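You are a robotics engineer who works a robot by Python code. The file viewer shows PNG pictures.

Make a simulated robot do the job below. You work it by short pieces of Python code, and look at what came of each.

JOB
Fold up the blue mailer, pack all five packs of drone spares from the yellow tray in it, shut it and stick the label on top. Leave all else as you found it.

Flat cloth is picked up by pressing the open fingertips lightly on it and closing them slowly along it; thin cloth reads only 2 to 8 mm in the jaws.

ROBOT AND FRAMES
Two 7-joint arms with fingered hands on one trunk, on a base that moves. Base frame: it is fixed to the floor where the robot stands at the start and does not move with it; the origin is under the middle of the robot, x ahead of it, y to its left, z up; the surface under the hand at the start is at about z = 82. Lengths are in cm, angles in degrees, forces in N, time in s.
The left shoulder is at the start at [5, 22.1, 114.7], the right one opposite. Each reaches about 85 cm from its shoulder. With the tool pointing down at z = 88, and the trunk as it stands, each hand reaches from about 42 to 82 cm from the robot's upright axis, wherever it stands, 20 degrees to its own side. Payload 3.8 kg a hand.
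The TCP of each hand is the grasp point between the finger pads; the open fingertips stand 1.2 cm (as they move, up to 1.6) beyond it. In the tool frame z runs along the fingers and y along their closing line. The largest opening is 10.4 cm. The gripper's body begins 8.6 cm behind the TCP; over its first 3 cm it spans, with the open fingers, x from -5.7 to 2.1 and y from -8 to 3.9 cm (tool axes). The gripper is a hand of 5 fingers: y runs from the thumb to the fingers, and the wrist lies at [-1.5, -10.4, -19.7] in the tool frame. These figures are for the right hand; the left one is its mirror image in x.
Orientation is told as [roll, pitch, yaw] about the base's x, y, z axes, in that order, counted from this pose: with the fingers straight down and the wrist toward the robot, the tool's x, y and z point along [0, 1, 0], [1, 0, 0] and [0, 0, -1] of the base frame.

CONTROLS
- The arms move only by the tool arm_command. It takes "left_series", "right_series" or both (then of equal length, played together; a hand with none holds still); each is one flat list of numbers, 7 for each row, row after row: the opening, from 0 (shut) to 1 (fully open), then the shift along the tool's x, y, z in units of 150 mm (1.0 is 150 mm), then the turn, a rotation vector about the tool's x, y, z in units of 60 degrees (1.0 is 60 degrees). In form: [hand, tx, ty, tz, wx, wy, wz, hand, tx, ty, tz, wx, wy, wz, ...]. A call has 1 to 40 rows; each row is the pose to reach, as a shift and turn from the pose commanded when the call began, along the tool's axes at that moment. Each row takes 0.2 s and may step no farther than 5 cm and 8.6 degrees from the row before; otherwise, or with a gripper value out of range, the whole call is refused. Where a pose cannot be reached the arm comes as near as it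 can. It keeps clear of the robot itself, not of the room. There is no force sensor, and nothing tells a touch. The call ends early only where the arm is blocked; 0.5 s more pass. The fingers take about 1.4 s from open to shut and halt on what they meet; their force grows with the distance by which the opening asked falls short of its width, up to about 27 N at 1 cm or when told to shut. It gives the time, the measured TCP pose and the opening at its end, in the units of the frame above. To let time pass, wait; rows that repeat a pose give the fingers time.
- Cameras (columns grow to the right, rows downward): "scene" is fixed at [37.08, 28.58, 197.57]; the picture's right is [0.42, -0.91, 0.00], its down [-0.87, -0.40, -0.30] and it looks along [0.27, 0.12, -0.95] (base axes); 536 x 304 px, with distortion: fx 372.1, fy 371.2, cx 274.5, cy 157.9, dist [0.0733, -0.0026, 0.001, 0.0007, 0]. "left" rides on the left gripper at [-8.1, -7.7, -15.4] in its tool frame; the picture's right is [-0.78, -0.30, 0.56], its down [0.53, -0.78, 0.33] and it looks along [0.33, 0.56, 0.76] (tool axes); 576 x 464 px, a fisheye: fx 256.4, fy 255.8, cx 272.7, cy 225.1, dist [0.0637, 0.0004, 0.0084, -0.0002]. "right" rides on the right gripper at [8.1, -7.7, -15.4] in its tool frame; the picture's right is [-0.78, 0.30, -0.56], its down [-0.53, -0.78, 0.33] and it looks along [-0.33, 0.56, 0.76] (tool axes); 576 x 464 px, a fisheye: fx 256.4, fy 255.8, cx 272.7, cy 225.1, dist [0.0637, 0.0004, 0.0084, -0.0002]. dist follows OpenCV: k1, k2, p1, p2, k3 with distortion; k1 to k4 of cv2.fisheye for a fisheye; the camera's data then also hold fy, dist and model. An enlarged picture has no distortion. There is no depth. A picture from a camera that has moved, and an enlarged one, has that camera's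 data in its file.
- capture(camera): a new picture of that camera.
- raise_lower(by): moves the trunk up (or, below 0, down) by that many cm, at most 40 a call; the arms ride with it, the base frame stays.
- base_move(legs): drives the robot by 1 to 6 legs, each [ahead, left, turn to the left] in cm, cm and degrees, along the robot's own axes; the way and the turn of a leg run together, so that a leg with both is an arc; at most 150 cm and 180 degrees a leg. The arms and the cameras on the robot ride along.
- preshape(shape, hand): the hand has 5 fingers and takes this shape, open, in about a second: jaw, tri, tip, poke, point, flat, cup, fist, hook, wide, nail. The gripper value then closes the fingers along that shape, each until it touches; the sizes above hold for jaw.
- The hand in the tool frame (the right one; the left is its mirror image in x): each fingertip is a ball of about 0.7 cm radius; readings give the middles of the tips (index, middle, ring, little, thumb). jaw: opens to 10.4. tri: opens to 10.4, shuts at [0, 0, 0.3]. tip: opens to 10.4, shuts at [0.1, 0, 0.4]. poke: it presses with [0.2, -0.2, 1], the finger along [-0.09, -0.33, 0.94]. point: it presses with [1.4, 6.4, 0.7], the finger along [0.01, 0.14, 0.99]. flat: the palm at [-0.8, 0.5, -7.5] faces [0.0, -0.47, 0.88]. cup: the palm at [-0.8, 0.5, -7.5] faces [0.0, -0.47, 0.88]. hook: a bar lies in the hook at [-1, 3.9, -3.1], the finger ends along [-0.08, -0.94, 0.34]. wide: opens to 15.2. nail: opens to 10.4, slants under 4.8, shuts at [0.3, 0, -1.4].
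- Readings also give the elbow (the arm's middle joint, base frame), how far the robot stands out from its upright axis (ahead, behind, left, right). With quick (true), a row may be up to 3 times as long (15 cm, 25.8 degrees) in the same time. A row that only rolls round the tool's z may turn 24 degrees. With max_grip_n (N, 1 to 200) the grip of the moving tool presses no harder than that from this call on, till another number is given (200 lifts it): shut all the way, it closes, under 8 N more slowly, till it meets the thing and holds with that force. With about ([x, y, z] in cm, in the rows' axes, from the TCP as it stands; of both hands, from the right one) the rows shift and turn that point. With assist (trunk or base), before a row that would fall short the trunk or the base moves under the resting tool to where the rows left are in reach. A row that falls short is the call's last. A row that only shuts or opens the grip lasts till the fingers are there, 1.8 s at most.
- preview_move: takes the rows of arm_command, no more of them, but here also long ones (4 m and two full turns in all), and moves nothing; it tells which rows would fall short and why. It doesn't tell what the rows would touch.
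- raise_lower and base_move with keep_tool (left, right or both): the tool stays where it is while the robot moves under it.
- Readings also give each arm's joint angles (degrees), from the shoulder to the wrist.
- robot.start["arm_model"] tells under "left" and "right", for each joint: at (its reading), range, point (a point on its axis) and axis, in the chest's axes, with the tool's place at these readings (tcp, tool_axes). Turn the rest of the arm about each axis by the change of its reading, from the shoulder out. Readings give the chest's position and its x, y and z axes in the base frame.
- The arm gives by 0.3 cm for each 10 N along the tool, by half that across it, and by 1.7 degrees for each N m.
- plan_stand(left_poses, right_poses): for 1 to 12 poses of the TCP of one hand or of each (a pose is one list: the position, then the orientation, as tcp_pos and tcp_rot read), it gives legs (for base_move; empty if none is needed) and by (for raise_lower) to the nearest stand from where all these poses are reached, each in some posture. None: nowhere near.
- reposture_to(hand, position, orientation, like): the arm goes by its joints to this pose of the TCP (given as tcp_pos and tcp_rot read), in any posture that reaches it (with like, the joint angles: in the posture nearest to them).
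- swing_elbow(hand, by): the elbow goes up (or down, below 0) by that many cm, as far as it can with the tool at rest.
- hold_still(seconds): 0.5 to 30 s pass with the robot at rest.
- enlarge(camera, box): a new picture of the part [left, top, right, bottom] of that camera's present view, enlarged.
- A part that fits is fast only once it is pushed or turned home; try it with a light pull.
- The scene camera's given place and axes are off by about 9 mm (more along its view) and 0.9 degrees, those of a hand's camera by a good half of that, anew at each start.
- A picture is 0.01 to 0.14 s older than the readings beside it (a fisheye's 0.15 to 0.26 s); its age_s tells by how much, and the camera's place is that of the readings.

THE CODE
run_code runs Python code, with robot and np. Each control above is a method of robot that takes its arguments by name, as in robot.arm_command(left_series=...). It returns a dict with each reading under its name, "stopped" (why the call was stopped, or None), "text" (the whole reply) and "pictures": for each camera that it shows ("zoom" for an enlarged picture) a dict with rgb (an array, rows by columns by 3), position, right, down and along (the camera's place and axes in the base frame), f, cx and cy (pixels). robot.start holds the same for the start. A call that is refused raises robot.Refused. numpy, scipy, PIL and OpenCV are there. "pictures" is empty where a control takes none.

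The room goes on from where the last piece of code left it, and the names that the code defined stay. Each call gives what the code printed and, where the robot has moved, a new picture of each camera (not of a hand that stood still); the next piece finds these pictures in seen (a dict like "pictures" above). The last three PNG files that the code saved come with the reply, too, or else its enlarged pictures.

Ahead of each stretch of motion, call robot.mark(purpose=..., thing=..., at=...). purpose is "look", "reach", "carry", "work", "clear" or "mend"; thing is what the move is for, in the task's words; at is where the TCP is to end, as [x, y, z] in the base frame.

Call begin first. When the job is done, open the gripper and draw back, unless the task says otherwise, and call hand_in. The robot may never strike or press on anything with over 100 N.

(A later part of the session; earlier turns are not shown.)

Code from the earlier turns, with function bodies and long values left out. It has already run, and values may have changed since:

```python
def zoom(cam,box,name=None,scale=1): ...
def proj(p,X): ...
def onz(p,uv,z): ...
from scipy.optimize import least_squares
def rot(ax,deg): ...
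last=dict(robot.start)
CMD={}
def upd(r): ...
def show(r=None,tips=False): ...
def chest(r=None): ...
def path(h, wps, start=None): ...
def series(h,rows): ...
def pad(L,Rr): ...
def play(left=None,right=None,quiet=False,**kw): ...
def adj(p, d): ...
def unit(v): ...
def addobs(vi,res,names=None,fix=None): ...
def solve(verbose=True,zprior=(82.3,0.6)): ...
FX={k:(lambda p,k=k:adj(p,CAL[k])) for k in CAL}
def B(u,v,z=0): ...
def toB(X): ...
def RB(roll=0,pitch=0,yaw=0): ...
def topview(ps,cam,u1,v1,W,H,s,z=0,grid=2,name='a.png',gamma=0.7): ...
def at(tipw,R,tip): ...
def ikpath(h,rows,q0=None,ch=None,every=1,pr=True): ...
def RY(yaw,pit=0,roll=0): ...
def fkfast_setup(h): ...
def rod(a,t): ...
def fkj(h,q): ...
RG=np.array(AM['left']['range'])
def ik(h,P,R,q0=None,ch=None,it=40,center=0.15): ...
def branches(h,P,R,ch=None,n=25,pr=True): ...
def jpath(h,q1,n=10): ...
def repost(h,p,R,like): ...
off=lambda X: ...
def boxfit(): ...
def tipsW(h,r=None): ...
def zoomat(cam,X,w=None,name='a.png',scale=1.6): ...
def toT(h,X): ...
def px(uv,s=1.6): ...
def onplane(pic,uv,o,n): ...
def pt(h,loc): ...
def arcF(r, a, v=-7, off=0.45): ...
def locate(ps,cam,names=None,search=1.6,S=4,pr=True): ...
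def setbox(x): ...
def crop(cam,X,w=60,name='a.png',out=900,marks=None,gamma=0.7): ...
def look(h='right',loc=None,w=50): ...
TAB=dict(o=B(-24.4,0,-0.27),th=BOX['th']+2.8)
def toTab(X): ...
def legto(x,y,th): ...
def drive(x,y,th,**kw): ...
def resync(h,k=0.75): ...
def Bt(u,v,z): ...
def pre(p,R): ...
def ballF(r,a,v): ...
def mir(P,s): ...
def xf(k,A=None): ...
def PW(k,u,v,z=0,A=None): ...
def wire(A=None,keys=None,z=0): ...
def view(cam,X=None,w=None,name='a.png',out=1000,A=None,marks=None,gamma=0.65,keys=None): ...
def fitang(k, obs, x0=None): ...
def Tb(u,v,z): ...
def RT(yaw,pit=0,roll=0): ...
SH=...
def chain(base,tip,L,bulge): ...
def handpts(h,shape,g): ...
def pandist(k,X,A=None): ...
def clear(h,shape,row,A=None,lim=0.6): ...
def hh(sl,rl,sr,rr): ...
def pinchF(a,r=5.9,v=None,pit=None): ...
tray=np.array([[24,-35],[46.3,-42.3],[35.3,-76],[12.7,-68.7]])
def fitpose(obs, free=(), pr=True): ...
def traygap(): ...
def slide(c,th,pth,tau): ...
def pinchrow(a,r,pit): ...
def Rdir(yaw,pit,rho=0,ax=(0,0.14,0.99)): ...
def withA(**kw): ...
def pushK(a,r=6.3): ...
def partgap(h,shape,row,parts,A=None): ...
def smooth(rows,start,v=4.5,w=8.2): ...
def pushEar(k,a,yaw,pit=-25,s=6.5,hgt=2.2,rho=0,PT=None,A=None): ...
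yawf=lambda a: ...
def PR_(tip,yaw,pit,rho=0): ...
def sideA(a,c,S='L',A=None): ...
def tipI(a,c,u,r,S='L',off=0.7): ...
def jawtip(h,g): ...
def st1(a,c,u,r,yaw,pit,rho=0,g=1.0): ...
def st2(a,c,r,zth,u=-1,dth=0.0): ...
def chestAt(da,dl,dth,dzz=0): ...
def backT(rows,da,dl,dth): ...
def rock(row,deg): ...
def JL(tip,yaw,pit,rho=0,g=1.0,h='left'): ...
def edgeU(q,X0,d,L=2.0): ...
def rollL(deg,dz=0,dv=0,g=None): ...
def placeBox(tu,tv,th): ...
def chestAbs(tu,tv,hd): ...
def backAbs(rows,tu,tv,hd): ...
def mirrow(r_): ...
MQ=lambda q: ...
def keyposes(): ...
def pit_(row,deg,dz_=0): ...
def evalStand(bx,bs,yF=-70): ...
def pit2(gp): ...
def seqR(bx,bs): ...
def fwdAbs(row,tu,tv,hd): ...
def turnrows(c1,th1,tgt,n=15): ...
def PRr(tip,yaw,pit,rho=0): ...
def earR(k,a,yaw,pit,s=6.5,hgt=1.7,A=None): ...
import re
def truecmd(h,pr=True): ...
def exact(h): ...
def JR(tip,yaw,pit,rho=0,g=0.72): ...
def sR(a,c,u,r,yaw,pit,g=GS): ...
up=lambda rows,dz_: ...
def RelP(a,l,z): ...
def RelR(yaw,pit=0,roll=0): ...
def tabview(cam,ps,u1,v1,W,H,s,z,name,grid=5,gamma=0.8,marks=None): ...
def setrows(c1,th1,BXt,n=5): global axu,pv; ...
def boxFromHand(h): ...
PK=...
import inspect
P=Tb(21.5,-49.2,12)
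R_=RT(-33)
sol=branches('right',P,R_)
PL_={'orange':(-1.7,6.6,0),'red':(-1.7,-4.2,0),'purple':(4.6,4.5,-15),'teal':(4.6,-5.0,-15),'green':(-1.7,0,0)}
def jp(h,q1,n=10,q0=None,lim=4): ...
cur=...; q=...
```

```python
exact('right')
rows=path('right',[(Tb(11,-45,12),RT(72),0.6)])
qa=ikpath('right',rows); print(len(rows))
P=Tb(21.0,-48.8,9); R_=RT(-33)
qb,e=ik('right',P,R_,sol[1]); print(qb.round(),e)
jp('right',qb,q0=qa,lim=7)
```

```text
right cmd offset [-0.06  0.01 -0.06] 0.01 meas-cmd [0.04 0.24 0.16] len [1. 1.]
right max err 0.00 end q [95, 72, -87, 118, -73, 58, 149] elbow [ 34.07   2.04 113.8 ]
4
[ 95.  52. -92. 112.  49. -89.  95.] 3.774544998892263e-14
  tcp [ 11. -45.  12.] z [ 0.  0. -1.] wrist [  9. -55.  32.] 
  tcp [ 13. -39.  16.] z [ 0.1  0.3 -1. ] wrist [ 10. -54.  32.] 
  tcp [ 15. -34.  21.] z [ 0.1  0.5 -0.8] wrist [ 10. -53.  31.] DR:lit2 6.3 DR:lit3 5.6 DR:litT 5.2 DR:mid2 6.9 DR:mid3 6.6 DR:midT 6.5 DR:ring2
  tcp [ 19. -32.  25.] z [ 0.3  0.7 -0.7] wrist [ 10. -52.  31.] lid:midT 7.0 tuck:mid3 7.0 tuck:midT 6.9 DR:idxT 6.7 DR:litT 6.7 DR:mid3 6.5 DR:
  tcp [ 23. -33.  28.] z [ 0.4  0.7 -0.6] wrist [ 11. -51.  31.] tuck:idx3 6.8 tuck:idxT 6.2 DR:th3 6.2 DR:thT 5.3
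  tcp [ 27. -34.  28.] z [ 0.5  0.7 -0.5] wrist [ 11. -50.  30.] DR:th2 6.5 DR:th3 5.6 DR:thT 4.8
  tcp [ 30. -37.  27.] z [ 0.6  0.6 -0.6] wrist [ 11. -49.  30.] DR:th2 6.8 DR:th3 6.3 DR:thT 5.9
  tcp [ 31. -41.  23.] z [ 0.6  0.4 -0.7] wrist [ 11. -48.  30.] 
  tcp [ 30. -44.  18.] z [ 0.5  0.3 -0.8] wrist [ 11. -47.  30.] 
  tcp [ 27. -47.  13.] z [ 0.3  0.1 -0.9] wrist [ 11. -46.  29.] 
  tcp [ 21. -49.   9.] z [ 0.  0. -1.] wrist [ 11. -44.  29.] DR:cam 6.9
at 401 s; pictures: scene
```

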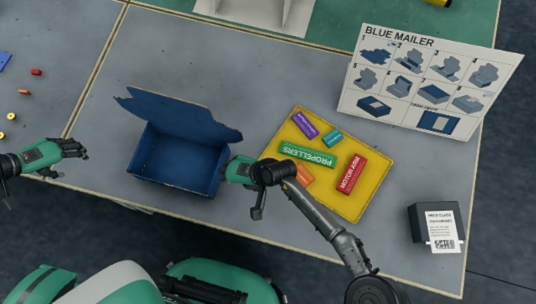

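```python
P=Tb(21.0,-48.8,10); R_=RT(-33); qb,e=ik('right',P,R_,qb)
robot.mark(purpose='reach',thing='pack of drone spares (orange)',at=[float(x) for x in P])
play(right=rows,quiet=True)
repost('right',P,R_,qb)
r=upd(robot.preshape(shape='tri',hand='right')); CMD['right'][2]=1.0
exact('right'); show(tips=True)
```

```text
t 406.3 stopped None
left [39.73 93.18 97.23] [  0.   -8.  -25.5] w 6.41 jaw err [ 0.02 -0.01 -0.12] 0.1 q [81, 118, -76, 123, 124, -47, -41]
right [65.58 35.81 92.35] [  0.3   0.2 -23.6] w 6.4 jaw err [-0.01 -0.08  0.  ] 0.4 q [97, 52, -92, 112, 51, -90, 94]
right cmd offset [-0.01  0.    0.05] 0.05 meas-cmd [ 0.03 -0.06 -0.04] len [1. 1.]
t 407.2 stopped None
left [39.73 93.17 97.23] [  0.   -8.  -25.5] w 6.41 jaw err [ 0.02 -0.02 -0.12] 0.1 q [81, 118, -76, 123, 124, -47, -41]
   tips [[-0.6, 3.82, 0.39], [1.11, 3.73, 0.44], [2.7, 3.92, 0.06], [4.28, 4.05, -1.22], [0.0, -3.91, 0.35]]
right [65.61 35.83 92.36] [  0.3   0.1 -23.6] w 9.74 tri err [ 0.03 -0.06 -0.04] 0.4 q [97, 52, -92, 112, 51, -90, 94]
   tips [[0.9, 5.9, 0.3], [-0.94, 5.87, 0.44], [-2.49, -0.85, -4.97], [-3.68, -0.92, -5.66], [-0.02, -5.86, 0.18]]
at 408 s; pictures: scene, right
```

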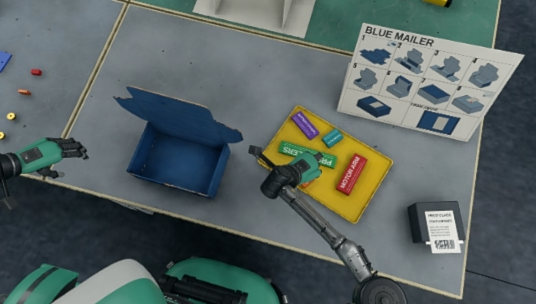

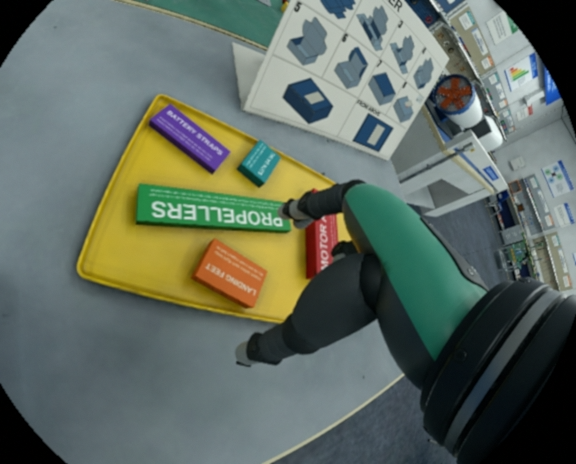

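```python
def packpts(k,d=None):
    d=d or PK[k]; Rz=rot('z',d['yaw']); c=np.array([*d['c'],0]); z0=d.get('z0',0.25)
    cs=[(1,1),(1,-1),(-1,-1),(-1,1)]
    top=np.array([Tb(*(c+Rz@np.array([a*d['W']/2,b*d['L']/2,z0+d['h']])-[0,0,0.27])) for a,b in cs])
    bot=np.array([Tb(*(c+Rz@np.array([a*d['W']/2,b*d['L']/2,z0])-[0,0,0.27])) for a,b in cs])
    return top,bot
def packwire(k,d=None):
    t,b=packpts(k,d); return [np.r_[t,t[:1]]]+[np.array([t[i],b[i]]) for i in range(4)]
print(toTab(Tb(0,0,0)), Tb(0,0,0))
qa_=view('right',Tb(24.5,-49,1),190,'a.png',keys=[],gamma=0.8,out=1100)
qb_=view('right',Tb(37.5,-50.5,1),150,'b.png',keys=[],gamma=0.8,out=1100)
qc_=view('left',Tb(30,-52,1),110,'c.png',keys=[],gamma=0.8,out=1100)
```

```text
[0.   0.   0.27] [36.78 80.52 82.35]
at 413 s; pictures: a.png, b.png, c.png
```

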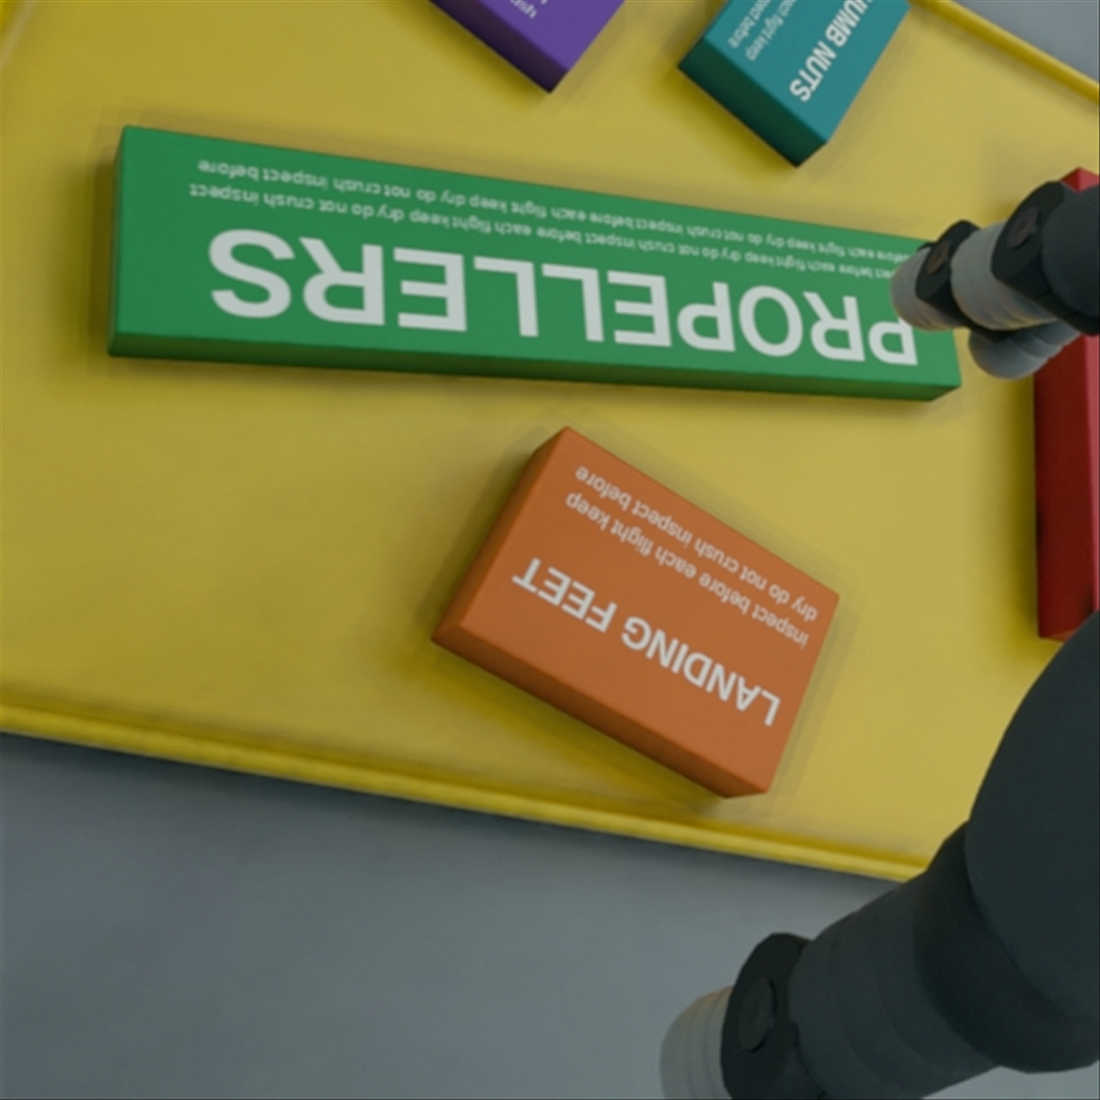

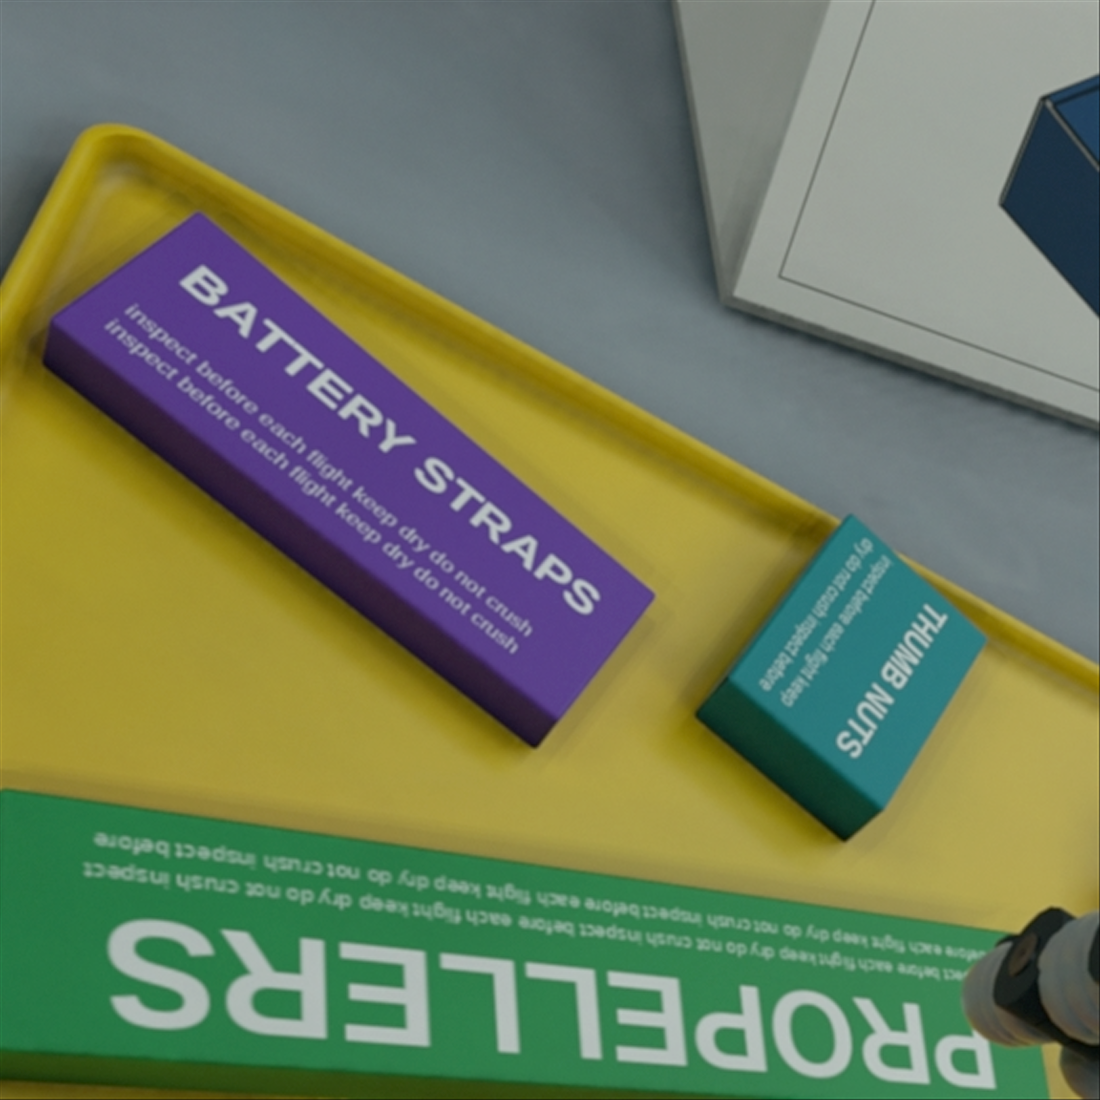

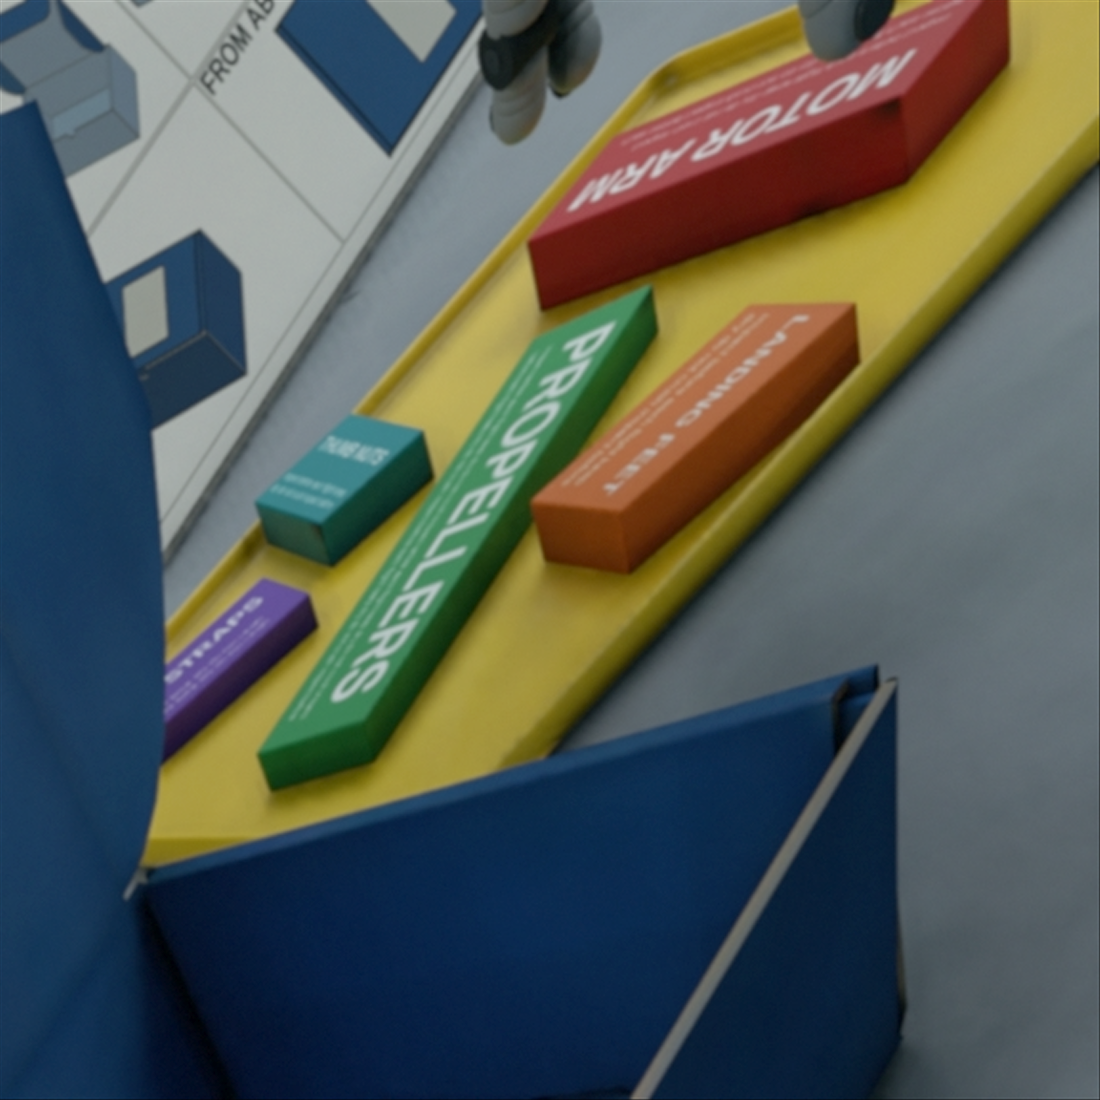

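```python
OBS={'orange':[(qa_,'t',0,(567,427)),(qa_,'t',1,(838,594)),(qa_,'t',2,(769,792)),(qa_,'t',3,(456,627)),(qa_,'b',3,(432,638)),(qa_,'b',2,(725,797)),
  (qc_,'t',0,(532,499)),(qc_,'t',3,(621,511)),(qc_,'t',2,(856,304)),(qc_,'t',1,(752,305)),(qc_,'b',0,(545,561)),(qc_,'b',3,(630,573)),(qc_,'b',2,(860,362))],
'green':[(qa_,'t',0,(126,126)),(qa_,'t',3,(114,333)),(qa_,'t',2,(961,386)),(qa_,'b',3,(108,354)),(qa_,'b',2,(933,401)),
  (qc_,'t',0,(258,756)),(qc_,'t',3,(366,722)),(qc_,'t',2,(652,286)),(qc_,'b',0,(272,791)),(qc_,'b',3,(374,762)),(qc_,'b',2,(658,329))],
'purple':[(qb_,'t',0,(200,212)),(qb_,'t',1,(655,595)),(qb_,'t',2,(556,719)),(qb_,'t',3,(50,323)),(qb_,'b',3,(43,362)),(qb_,'b',2,(535,749)),
  (qc_,'t',1,(263,578)),(qc_,'t',2,(309,592)),(qc_,'b',2,(317,626))],
'teal':[(qb_,'t',1,(850,514)),(qb_,'t',2,(987,640)),(qb_,'t',3,(882,811)),(qb_,'t',0,(725,677)),(qb_,'b',0,(695,714)),(qb_,'b',3,(846,841)),
  (qc_,'t',1,(257,506)),(qc_,'t',0,(321,524)),(qc_,'t',3,(422,430)),(qc_,'t',2,(354,414)),(qc_,'b',0,(332,566)),(qc_,'b',1,(268,545)),(qc_,'b',3,(434,478))],
'red':[(qc_,'t',1,(528,243)),(qc_,'t',0,(901,98)),(qc_,'b',1,(541,310)),(qc_,'b',0,(908,180)),(qc_,'b',3,(1010,62)),(qa_,'b',0,(1039,636)),(qa_,'t',1,(1081,168))]}
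PK0={k:dict(v) for k,v in PK.items()}
def fitpack(k,obs,z0=None,store=False):
    d0=PK[k]
    def mk(x): return dict(c=(x[0],x[1]),yaw=x[2],L=x[3],W=x[4],h=x[5],z0=x[6] if z0 is None else z0)
    def f(x):
        t,b=packpts(k,mk(x)); return np.concatenate([proj(q,(t if s=='t' else b)[i])[0]-px for q,s,i,px in obs])
    s=least_squares(f,[*d0['c'],d0['yaw'],d0['L'],d0['W'],d0['h'],0.25]); d=mk(s.x)
    print(k,{a:np.round(b,2) for a,b in d.items()},'rms %.1f'%np.sqrt((s.fun**2).mean()))
    if store: PK[k]=d
    return d
for k in OBS:
    fitpack(k,OBS[k]); 
    if k!='red': fitpack(k,[o for o in OBS[k] if o[0] is not qc_],z0=0.25)
    print('   old',PK0[k])
```

```text
orange {'c': array([ 22.54, -49.68]), 'yaw': np.float64(-33.16), 'L': np.float64(6.86), 'W': np.float64(4.36), 'h': np.float64(1.6), 'z0': np.float64(0.69)} rms 2.4
orange {'c': array([ 22.62, -49.86]), 'yaw': np.float64(-33.15), 'L': np.float64(6.92), 'W': np.float64(4.44), 'h': np.float64(1.66), 'z0': np.float64(0.25)} rms 1.5
   old {'c': (22.35, -49.7), 'L': 6.8, 'W': 4.5, 'yaw': -33, 'h': 1.9}
green {'c': array([ 29.69, -49.62]), 'yaw': np.float64(-2.06), 'L': np.float64(18.29), 'W': np.float64(3.89), 'h': np.float64(1.19), 'z0': np.float64(0.6)} rms 1.3
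green {'c': array([ 29.86, -49.78]), 'yaw': np.float64(-2.06), 'L': np.float64(18.53), 'W': np.float64(3.97), 'h': np.float64(1.16), 'z0': np.float64(0.25)} rms 1.0
   old {'c': (29.4, -49.7), 'L': 18.2, 'W': 3.9, 'yaw': -2, 'h': 1.3}
purple {'c': array([ 39.14, -46.4 ]), 'yaw': np.float64(-36.47), 'L': np.float64(9.77), 'W': np.float64(3.91), 'h': np.float64(1.02), 'z0': np.float64(0.67)} rms 1.4
purple {'c': array([ 39.48, -46.55]), 'yaw': np.float64(-36.52), 'L': np.float64(9.96), 'W': np.float64(3.99), 'h': np.float64(1.01), 'z0': np.float64(0.25)} rms 1.0
   old {'c': (38.7, -46.5), 'L': 9.8, 'W': 3.8, 'yaw': -37, 'h': 1.2}
teal {'c': array([ 37.09, -55.92]), 'yaw': np.float64(52.15), 'L': np.float64(5.82), 'W': np.float64(3.91), 'h': np.float64(1.41), 'z0': np.float64(0.64)} rms 1.3
teal {'c': array([ 37.41, -56.24]), 'yaw': np.float64(52.07), 'L': np.float64(5.98), 'W': np.float64(3.97), 'h': np.float64(1.38), 'z0': np.float64(0.25)} rms 0.5
   old {'c': (36.85, -56), 'L': 5.9, 'W': 3.8, 'yaw': 52, 'h': 1.6}
red {'c': array([ 26.91, -64.35]), 'yaw': np.float64(75.74), 'L': np.float64(12.83), 'W': np.float64(4.33), 'h': np.float64(2.0), 'z0': np.float64(0.63)} rms 1.2
   old {'c': (26.9, -64.25), 'L': 12.8, 'W': 4.3, 'yaw': 75, 'h': 2.1}
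at 413 s; pictures: none, as the robot has not moved
```

```python
for k in OBS: fitpack(k,OBS[k],z0=0.55,store=True)
def tiptool(h,g):
    t=robot.preview_move(**{h+'_series':[g,0,0,0,0,0,0]})['text']; m=re.search(h+r' fingertips at the last pose[^:]*: (\[\[.*?\]\])',t)
    return t,(np.array(eval(m.group(1)))-CMD[h][0])@CMD[h][1]
print(tiptool('right',0.5)[0]); print(SH['jaw'].keys())
for g in [1,.6,.5,.38,0]: print(g,tiptool('right',g)[1].round(2).tolist())
```

```text
orange {'c': array([ 22.55, -49.74]), 'yaw': np.float64(-33.13), 'L': np.float64(6.88), 'W': np.float64(4.36), 'h': np.float64(1.69), 'z0': np.float64(0.55)} rms 2.9
green {'c': array([ 29.71, -49.65]), 'yaw': np.float64(-2.05), 'L': np.float64(18.32), 'W': np.float64(3.88), 'h': np.float64(1.23), 'z0': np.float64(0.55)} rms 1.4
purple {'c': array([ 39.21, -46.44]), 'yaw': np.float64(-36.46), 'L': np.float64(9.82), 'W': np.float64(3.9), 'h': np.float64(1.07), 'z0': np.float64(0.55)} rms 1.7
teal {'c': array([ 37.14, -55.98]), 'yaw': np.float64(52.14), 'L': np.float64(5.82), 'W': np.float64(3.91), 'h': np.float64(1.45), 'z0': np.float64(0.55)} rms 1.6
red {'c': array([ 26.94, -64.46]), 'yaw': np.float64(75.84), 'L': np.float64(12.84), 'W': np.float64(4.36), 'h': np.float64(2.03), 'z0': np.float64(0.55)} rms 1.4
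every row is in reach
right fingertips at the last pose, as now bent (base frame): [[71.2, 34.4, 92.0], [70.7, 32.8, 91.9], [64.0, 33.9, 97.8], [63.4, 32.8, 98.5], [60.2, 38.2, 92.2]]
dict_keys([1, 0])
1 [[0.87, 5.75, 0.4], [-0.8, 5.93, 0.5], [-2.45, -0.65, -5.4], [-3.7, -0.76, -6.1], [-0.02, -5.85, 0.19]]
0.6 [[0.87, 5.75, 0.4], [-0.8, 5.93, 0.5], [-2.45, -0.65, -5.4], [-3.7, -0.76, -6.1], [-0.02, -5.85, 0.19]]
0.5 [[0.87, 5.75, 0.4], [-0.8, 5.93, 0.5], [-2.45, -0.65, -5.4], [-3.7, -0.76, -6.1], [-0.02, -5.85, 0.19]]
0.38 [[0.87, 5.75, 0.4], [-0.8, 5.93, 0.5], [-2.45, -0.65, -5.4], [-3.7, -0.76, -6.1], [-0.02, -5.85, 0.19]]
0 [[0.87, 5.75, 0.4], [-0.8, 5.93, 0.5], [-2.45, -0.65, -5.4], [-3.7, -0.76, -6.1], [-0.02, -5.85, 0.19]]
at 415 s; pictures: scene
```

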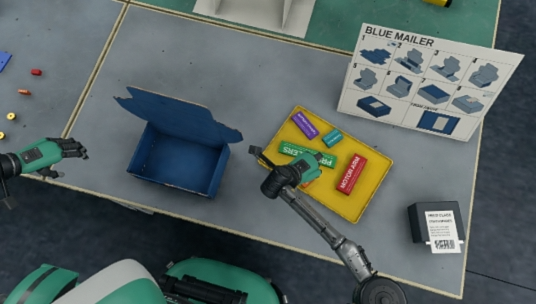

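```python
SH['tri']={1:[[0.9,5.9,0.3],[-0.9,5.9,0.44],[-2.45,-0.65,-5.4],[-3.7,-0.76,-6.1],[0,-5.9,0.2]],0:[[0.9,0.7,0.35],[-0.9,0.7,0.4],[-2.45,-0.65,-5.4],[-3.7,-0.76,-6.1],[0,-0.75,0.3]]}
for g in [1,0.5,0.42]:
    S,N=handpts('right','tri',g); m=~np.isin(N,['wrist','cam'])
    print(g,'ymax',(S[m,1]+S[m,3]).max().round(2),'xmin',(S[m,0]-S[m,3]).min().round(2),'xmax',(S[m,0]+S[m,3]).max().round(2),'ymin z>-7',(S[S[:,2]>-7,1]-S[S[:,2]>-7,3]).min().round(2))
for u,v,pit,g in [(-2.6,6.6,0,.52),(-2.6,-4.0,0,.52),(3.0,4,0,.46),(3.0,4,-5,.46),(3.3,-4.5,-5,.46),(3.3,0,-5,.46)]:
    print(u,v,pit,clear('right','tri',[B(u,v,1.35),RY(0,pit),g],lim=1.5))
def packdist(k,X):
    d=PK[k]; Q=(toTab(X)-[*d['c'],d['z0']+d['h']/2])@rot('z',d['yaw']); return np.linalg.norm(np.maximum(abs(Q)-[d['W']/2,d['L']/2,d['h']/2],0),axis=1)
def packclear(row,skip=(),h='right',shape='tri'):
    S,N=handpts(h,shape,row[2]); X=row[0]+S[:,:3]@row[1].T; out=[]
    for k in PK:
        if k in skip: continue
        d=packdist(k,X)-S[:,3]
        if d.min()<2.5: out.append('%s:%s %.1f'%(k,N[d.argmin()],d.min()))
    T=toTab(X); low=T[:,2]-S[:,3]<2.2
    E=np.concatenate([np.linspace(trayR[i],trayR[(i+1)%4],100) for i in range(4)])
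    d=np.linalg.norm(T[low][:,None,:2]-E[None],axis=2).min(1)-S[low,3]
    if len(d): out.append('rim:%s %.1f'%(N[low][d.argmin()],d.min()))
    return ' '.join(out)
pr_=FX['right'](robot.capture(camera='right')['pictures']['right'])
for z in (1.2,1.8):
    print(toTab(onz(qa_,[(0,707),(450,782),(900,858),(960,0),(1099,80)],82.08+z)).round(1).tolist(), toTab(onz(qb_,[(110,130),(0,290),(500,340),(1099,670)],82.08+z)).round(1).tolist())
print(tray)
```

```text
1 ymax 7.14 xmin -5.9 xmax 2.4 ymin z>-7 -6.6
0.5 ymax 5.97 xmin -5.9 xmax 2.4 ymin z>-7 -5.55
0.42 ymax 5.76 xmin -5.9 xmax 2.4 ymin z>-7 -5.41
-2.6 6.6 0 base:idx3 1.0 base:idxT 0.3 base:mid3 0.9 base:midT 0.2 base:th3 1.3 base:thT 0.4 F:th1 0.3 F:th2 0.3 F:th3 0.4 F:thT 1.4 table:idx3 1.3 table:idxT 0.6 table:mid3 1.2 table:midT 0.5 table:thT 0.7
-2.6 -4.0 0 base:idx3 1.0 base:idxT 0.3 base:mid3 0.9 base:midT 0.2 base:th3 1.3 base:thT 0.4 F:th1 0.3 F:th2 0.3 F:th3 0.4 F:thT 1.4 table:idx3 1.3 table:idxT 0.6 table:mid3 1.2 table:midT 0.5 table:thT 0.7
3.0 4 0 base:idx3 1.0 base:idxT 0.3 base:mid3 0.9 base:midT 0.2 base:th3 1.3 base:thT 0.4 K:idx1 -0.6 K:idx2 -0.5 K:idx3 -0.2 K:idxT 1.2 K:mid1 -0.8 K:mid2 -0.7 K:mid3 -0.3 K:midT 1.2 K:ring1 1.3 lid:idx1 0.3 lid:idx2 1.5 lid:mid1 0.1 lid:palm 1.0 lid:ring1 1.1 table:idx3 1.3 table:idxT 0.6 table:mid3 1.2 table:midT 0.5 table:thT 0.7
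3.0 4 -5 base:idx3 1.3 base:idxT 0.6 base:mid3 1.2 base:midT 0.5 base:th3 1.0 base:thT 0.1 K:idx1 -0.2 K:idx2 -0.1 K:idx3 -0.0 K:idxT 1.2 K:mid1 -0.4 K:mid2 -0.4 K:mid3 -0.2 K:midT 1.2 lid:idx1 0.7 lid:idx2 1.2 lid:mid1 0.5 lid:mid2 1.2 table:idxT 0.9 table:midT 0.8 table:th3 1.2 table:thT 0.4
3.3 -4.5 -5 base:idx3 1.3 base:idxT 0.6 base:mid3 1.2 base:midT 0.5 base:th3 1.0 base:thT 0.1 K:idx1 -0.5 K:idx2 -0.4 K:idx3 -0.3 K:idxT 0.9 K:mid1 -0.7 K:mid2 -0.7 K:mid3 -0.5 K:midT 0.9 lid:idx1 0.4 lid:idx2 1.1 lid:mid1 0.3 lid:mid2 1.1 lid:palm 1.4 table:idxT 0.9 table:midT 0.8 table:th3 1.2 table:thT 0.4
3.3 0 -5 base:idx3 1.3 base:idxT 0.6 base:mid3 1.2 base:midT 0.5 base:th3 1.0 base:thT 0.1 K:idx1 -0.5 K:idx2 -0.4 K:idx3 -0.3 K:idxT 0.9 K:mid1 -0.7 K:mid2 -0.7 K:mid3 -0.5 K:midT 0.9 lid:idx1 0.4 lid:idx2 1.1 lid:mid1 0.3 lid:mid2 1.1 lid:palm 1.4 table:idxT 0.9 table:midT 0.8 table:th3 1.2 table:thT 0.4
[[22.1, -38.9, 1.2], [20.0, -45.6, 1.2], [17.0, -54.9, 1.2], [39.6, -62.0, 1.2], [37.8, -67.2, 1.2]] [[45.3, -42.3, 1.2], [41.3, -40.7, 1.2], [43.3, -49.1, 1.2], [38.8, -63.3, 1.2]]
[[22.1, -38.9, 1.8], [20.0, -45.4, 1.8], [17.1, -54.5, 1.8], [39.1, -61.4, 1.8], [37.3, -66.5, 1.8]] [[44.7, -42.2, 1.8], [40.7, -40.6, 1.8], [42.7, -48.9, 1.8], [38.3, -62.7, 1.8]]
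[[ 24.  -35. ]
 [ 46.3 -42.3]
 [ 35.3 -76. ]
 [ 12.7 -68.7]]
at 417 s; pictures: none, as the robot has not moved
```

```python
qd_=view('right',Tb(20.3,-48.5,1),80,'a.png',keys=[],gamma=0.9,out=1000)
qe_=view('left',Tb(21.5,-42,1),70,'b.png',keys=[],gamma=0.9,out=1000)
qf_=view('right',Tb(23.5,-37,1),70,'c.png',keys=[],gamma=0.9,out=1000)
```

```text
at 422 s; pictures: a.png, b.png, c.png
```

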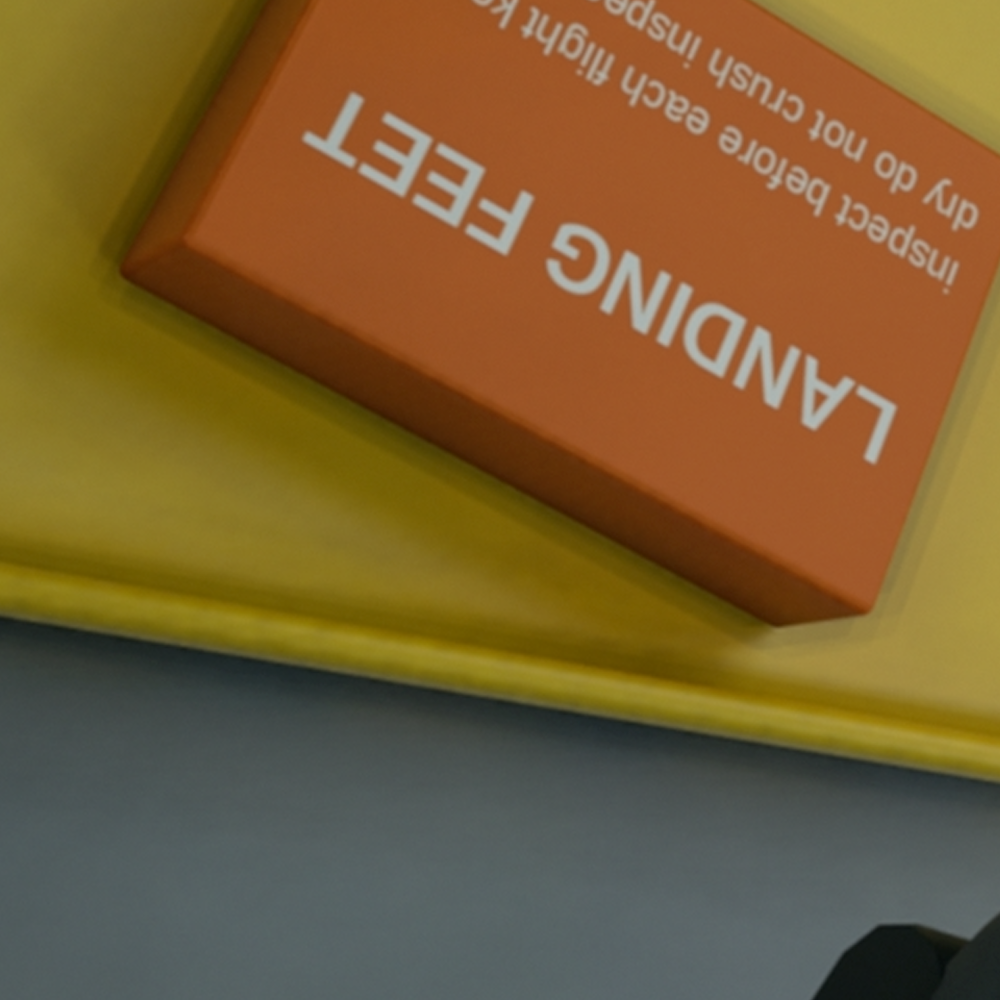

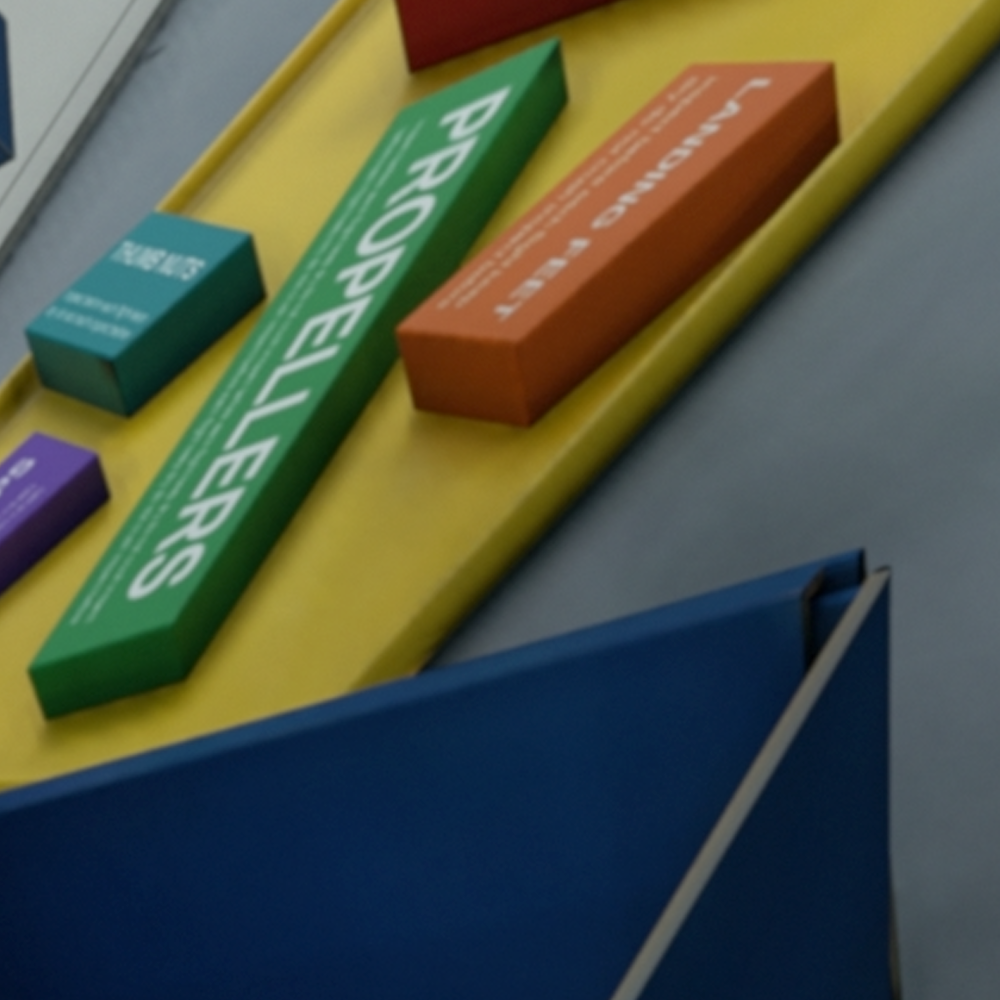

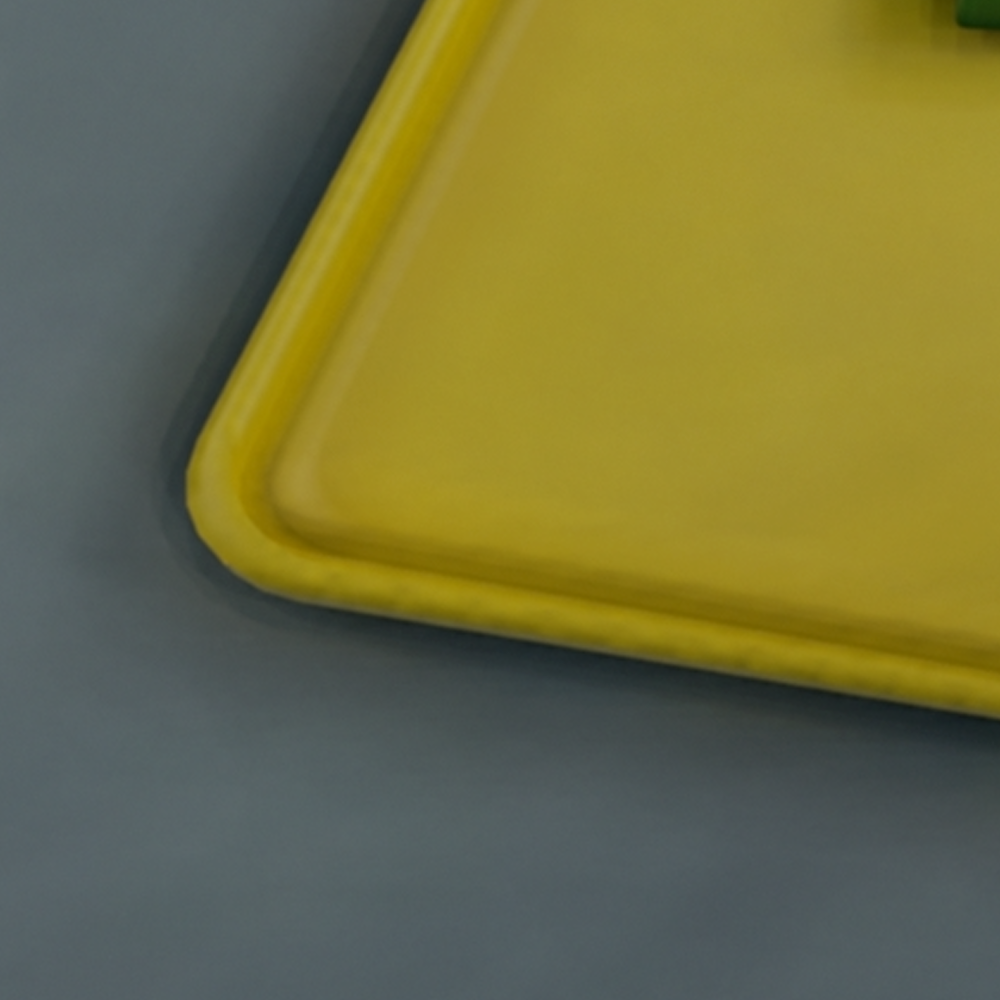

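```python
for z in (0.8,1.0,1.2,1.4,1.6):
    a=toTab(onz(qd_,[(0,585),(500,665),(999,755)],82.08+z)); b=toTab(onz(qe_,[(400,638),(620,390),(850,145)],82.08+z))
    pa=np.polyfit(a[:,1],a[:,0],1); print(z,(np.polyval(pa,b[:,1])-b[:,0]).round(2),a.round(1).tolist())
d=PK['orange']; Rz=rot('z',d['yaw'])
a=(toTab(onz(qd_,[(0,585),(500,665),(999,755)],82.08+1.2))-[*d['c'],0])@Rz; print(a.round(2), -d['W']/2)
for k in PK: print(k,PK[k]['c'])
ra=toTab(onz(qd_,[(0,585),(999,755)],82.08+1.2))[:,:2]; rb=toTab(onz(qb_,[(500,335),(1099,668)],82.08+1.2))[:,:2]; rc=toTab(onz(qf_,[(440,20),(225,420)],82.08+1.2))[:,:2]
def isect(p,q):
    t=np.linalg.solve(np.c_[p[1]-p[0],q[0]-q[1]],q[0]-p[0]); return p[0]+t[0]*(p[1]-p[0])
c0=isect(ra,rc); c1=isect(rb,rc); dv=unit(ra[1]-ra[0]); trayR=np.array([c0,c1,c1+dv*34.2,c0+dv*34.2]); print(trayR)
for k in PK:
    d=PK[k]; print(k,packclear([Tb(*d['c'],0.55+1.3-0.27),RT(d['yaw']),(d['W']+1.0)/10.4],skip=[k]))
```

```text
0.8 [-0.38 -0.63 -0.5 ] [[20.2, -44.5, 0.8], [19.0, -48.5, 0.8], [17.4, -53.4, 0.8]]
1.0 [-0.08 -0.33 -0.2 ] [[20.2, -44.4, 1.0], [19.0, -48.5, 1.0], [17.4, -53.2, 1.0]]
1.2 [ 0.22 -0.03  0.09] [[20.2, -44.4, 1.2], [19.0, -48.4, 1.2], [17.4, -53.1, 1.2]]
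1.4 [0.51 0.26 0.39] [[20.2, -44.3, 1.4], [19.0, -48.3, 1.4], [17.4, -53.0, 1.4]]
1.6 [0.81 0.56 0.69] [[20.2, -44.3, 1.6], [19.0, -48.2, 1.6], [17.4, -52.9, 1.6]]
[[-4.88  3.23  1.2 ]
 [-3.75 -0.81  1.2 ]
 [-2.48 -5.66  1.2 ]] -2.182398577219218
orange (np.float64(22.552781286101734), np.float64(-49.738391475741714))
red (np.float64(26.940727763320197), np.float64(-64.46052800527816))
purple (np.float64(39.2065048221581), np.float64(-46.4352407199853))
teal (np.float64(37.1388968777448), np.float64(-55.97955247190809))
green (np.float64(29.705079469861158), np.float64(-49.64648056361879))
[[ 23.31 -34.87]
 [ 45.55 -42.49]
 [ 34.99 -75.01]
 [ 12.75 -67.4 ]]
orange green:idx3 0.7 rim:th3 -0.5
red green:idx3 1.0 rim:th3 2.9
purple rim:idx3 -0.1
teal purple:idx3 0.7 rim:mid3 0.8
green orange:th3 -0.0 purple:idx3 0.7 teal:mid2 2.0 rim:th3 6.5
at 422 s; pictures: none, as the robot has not moved
```

```python
def grasp(k,da=0.,db=0.,z=1.9):
    d=PK[k]; c=np.array([*d['c'],0])+rot('z',d['yaw'])@[da,db,0]; return Tb(c[0],c[1],z-0.27),RT(d['yaw'])
Pg,Rg=grasp('orange',0.12,0.6,1.95)
robot.mark(purpose='reach',thing='pack of drone spares (orange)',at=[float(x) for x in Pg])
rows=path('right',[(Pg+[0,0,2.0],Rg,0.5,1.6)])
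for i,r_ in enumerate(rows): r_[2]=0.5
play(right=rows); show(tips=True)
def tipmarks(h): return [[t] for t in tipsW(h)]
q=view('right',Pg,130,'a.png',keys=[],marks=packwire('orange')+tipmarks('right'),gamma=0.8)
q=view('left',Pg,70,'b.png',keys=[],marks=packwire('orange')+tipmarks('right'),gamma=0.8)
```

```text
t 423.5 stopped None
left [39.69 93.13 97.24] [  0.   -8.  -25.5] w 6.41 jaw err [-0.02 -0.06 -0.11] 0.1 q [81, 118, -76, 123, 124, -47, -41]
right [67.67 35.49 85.91] [  0.3   0.1 -23.6] w 5.02 tri err [ 0.04 -0.23 -0.12] 0.3 q [91, 50, -94, 106, 45, -83, 95]
t 423.5 stopped None
left [39.69 93.13 97.24] [  0.   -8.  -25.5] w 6.41 jaw err [-0.02 -0.06 -0.11] 0.1 q [81, 118, -76, 123, 124, -47, -41]
   tips [[-0.6, 3.82, 0.39], [1.11, 3.73, 0.44], [2.7, 3.92, 0.06], [4.28, 4.05, -1.22], [0.0, -3.91, 0.35]]
right [67.67 35.49 85.91] [  0.3   0.1 -23.6] w 5.02 tri err [ 0.04 -0.23 -0.12] 0.3 q [91, 50, -94, 106, 45, -83, 95]
   tips [[0.76, 3.16, 0.43], [-0.89, 3.3, 0.41], [-2.5, -0.67, -5.59], [-3.63, -0.84, -6.23], [-0.06, -3.18, 0.33]]
at 423 s; pictures: scene, right, a.png, b.png
```

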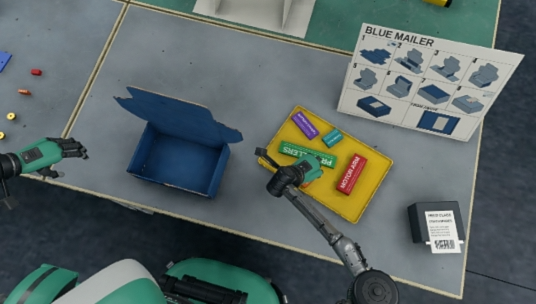

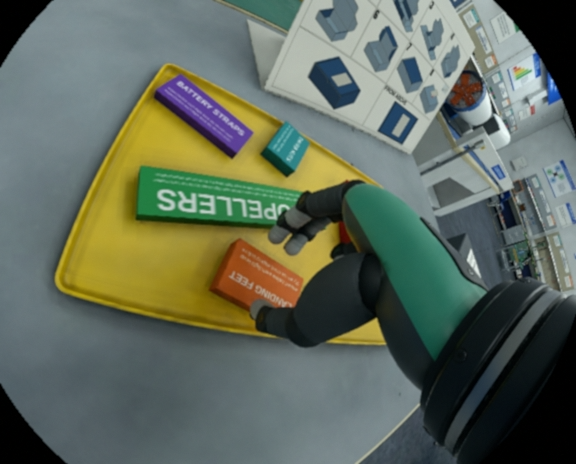

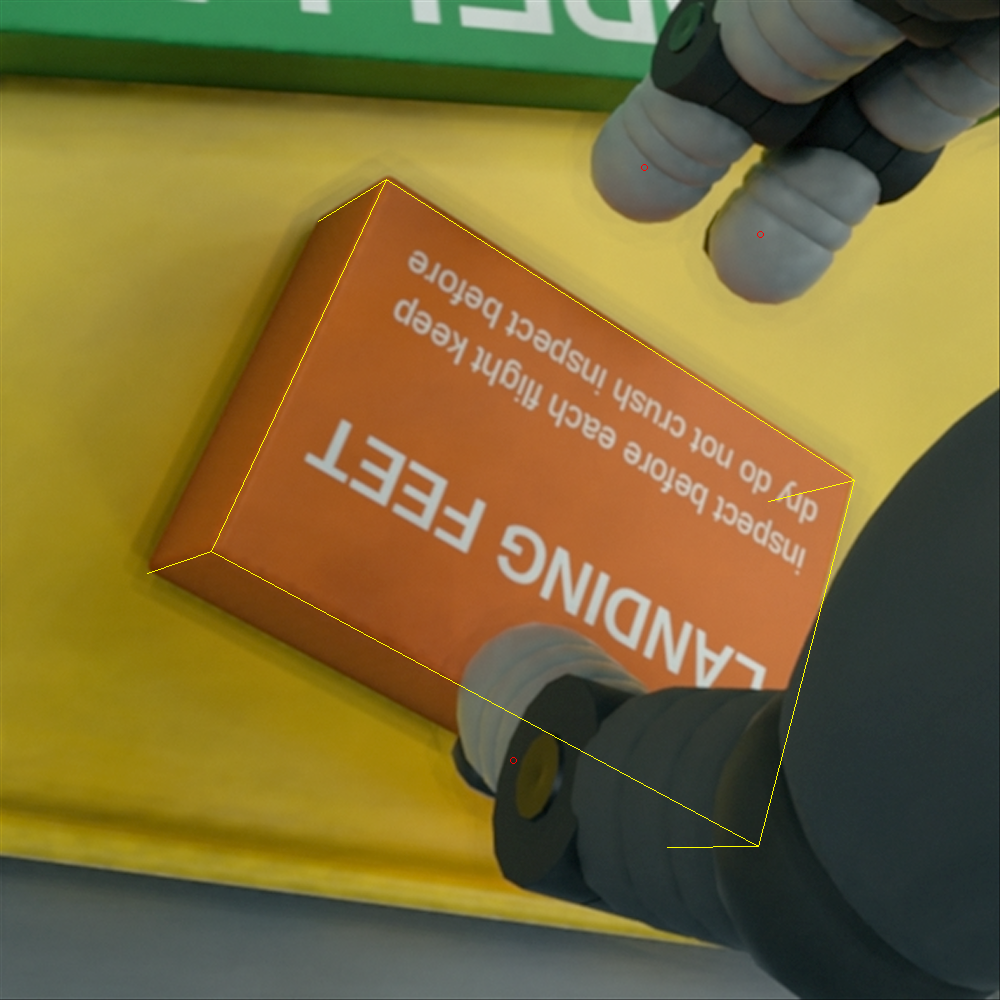

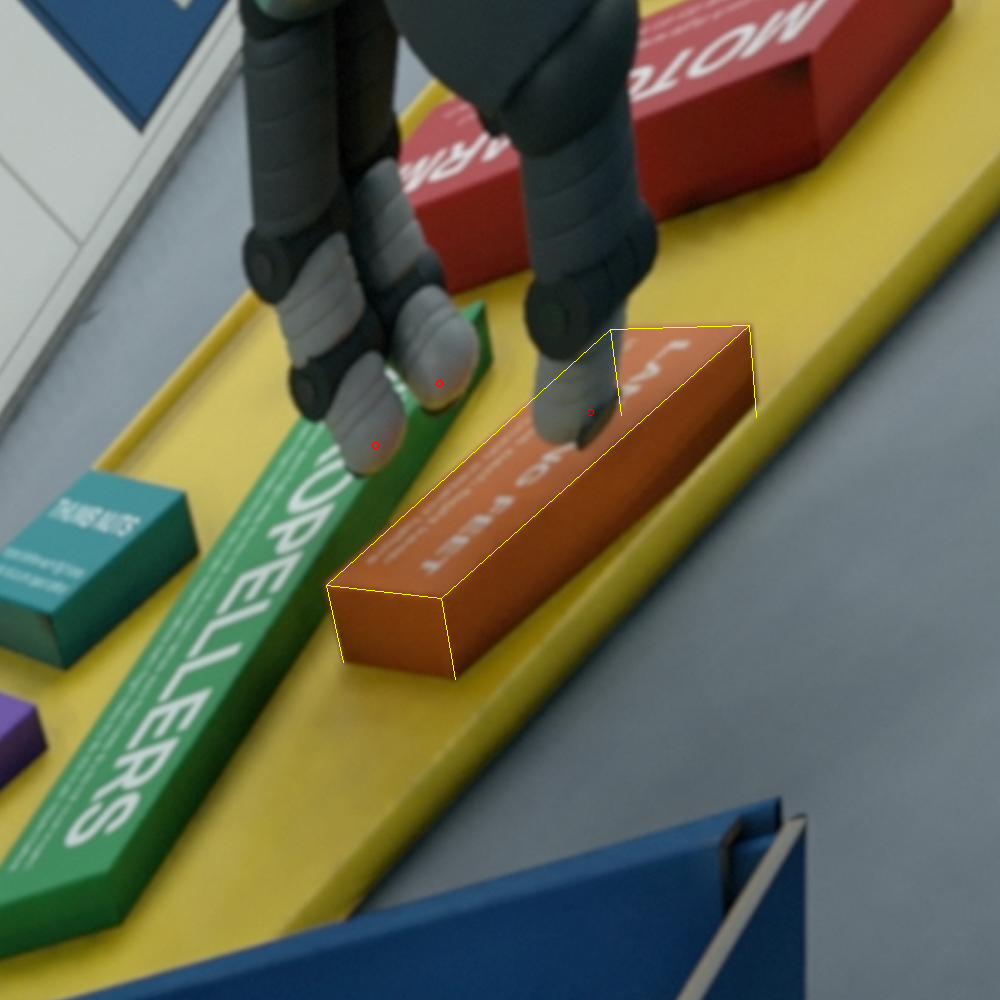

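```python
Pg,Rg=grasp('orange',0.0,0.75,2.1)
robot.mark(purpose='reach',thing='pack of drone spares (orange)',at=[float(x) for x in Pg])
rows=[[Pg+[0,0,1.3],Rg,0.54],[Pg+[0,0,0.6],Rg,0.54],[Pg,Rg,0.54],[Pg,Rg,0.0]]
play(right=rows,max_grip_n=9); show(tips=True)
q=view('right',Pg,130,'a.png',keys=[],marks=packwire('orange')+tipmarks('right'),gamma=0.8)
q=view('left',Pg,70,'b.png',keys=[],marks=packwire('orange')+tipmarks('right'),gamma=0.8)
```

```text
t 425.6 stopped None
left [39.68 93.14 97.23] [  0.   -8.  -25.5] w 6.41 jaw err [-0.03 -0.05 -0.12] 0.1 q [81, 118, -76, 123, 124, -47, -41]
right [67.61 35.78 84.07] [  0.3   0.1 -23.6] w 4.04 tri err [ 0.03 -0.13 -0.11] 0.3 q [89, 49, -95, 105, 43, -82, 96]
t 425.6 stopped None
left [39.68 93.14 97.23] [  0.   -8.  -25.5] w 6.41 jaw err [-0.03 -0.05 -0.12] 0.1 q [81, 118, -76, 123, 124, -47, -41]
   tips [[-0.6, 3.82, 0.39], [1.11, 3.73, 0.44], [2.7, 3.92, 0.06], [4.28, 4.05, -1.22], [0.0, -3.91, 0.35]]
right [67.61 35.78 84.07] [  0.3   0.1 -23.6] w 4.04 tri err [ 0.03 -0.13 -0.11] 0.3 q [89, 49, -95, 105, 43, -82, 96]
   tips [[0.87, 2.73, 0.39], [-0.96, 2.83, 0.37], [-2.56, -0.64, -5.87], [-3.69, -0.84, -6.41], [-0.01, -2.8, 0.27]]
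at 426 s; pictures: scene, right, a.png, b.png
```

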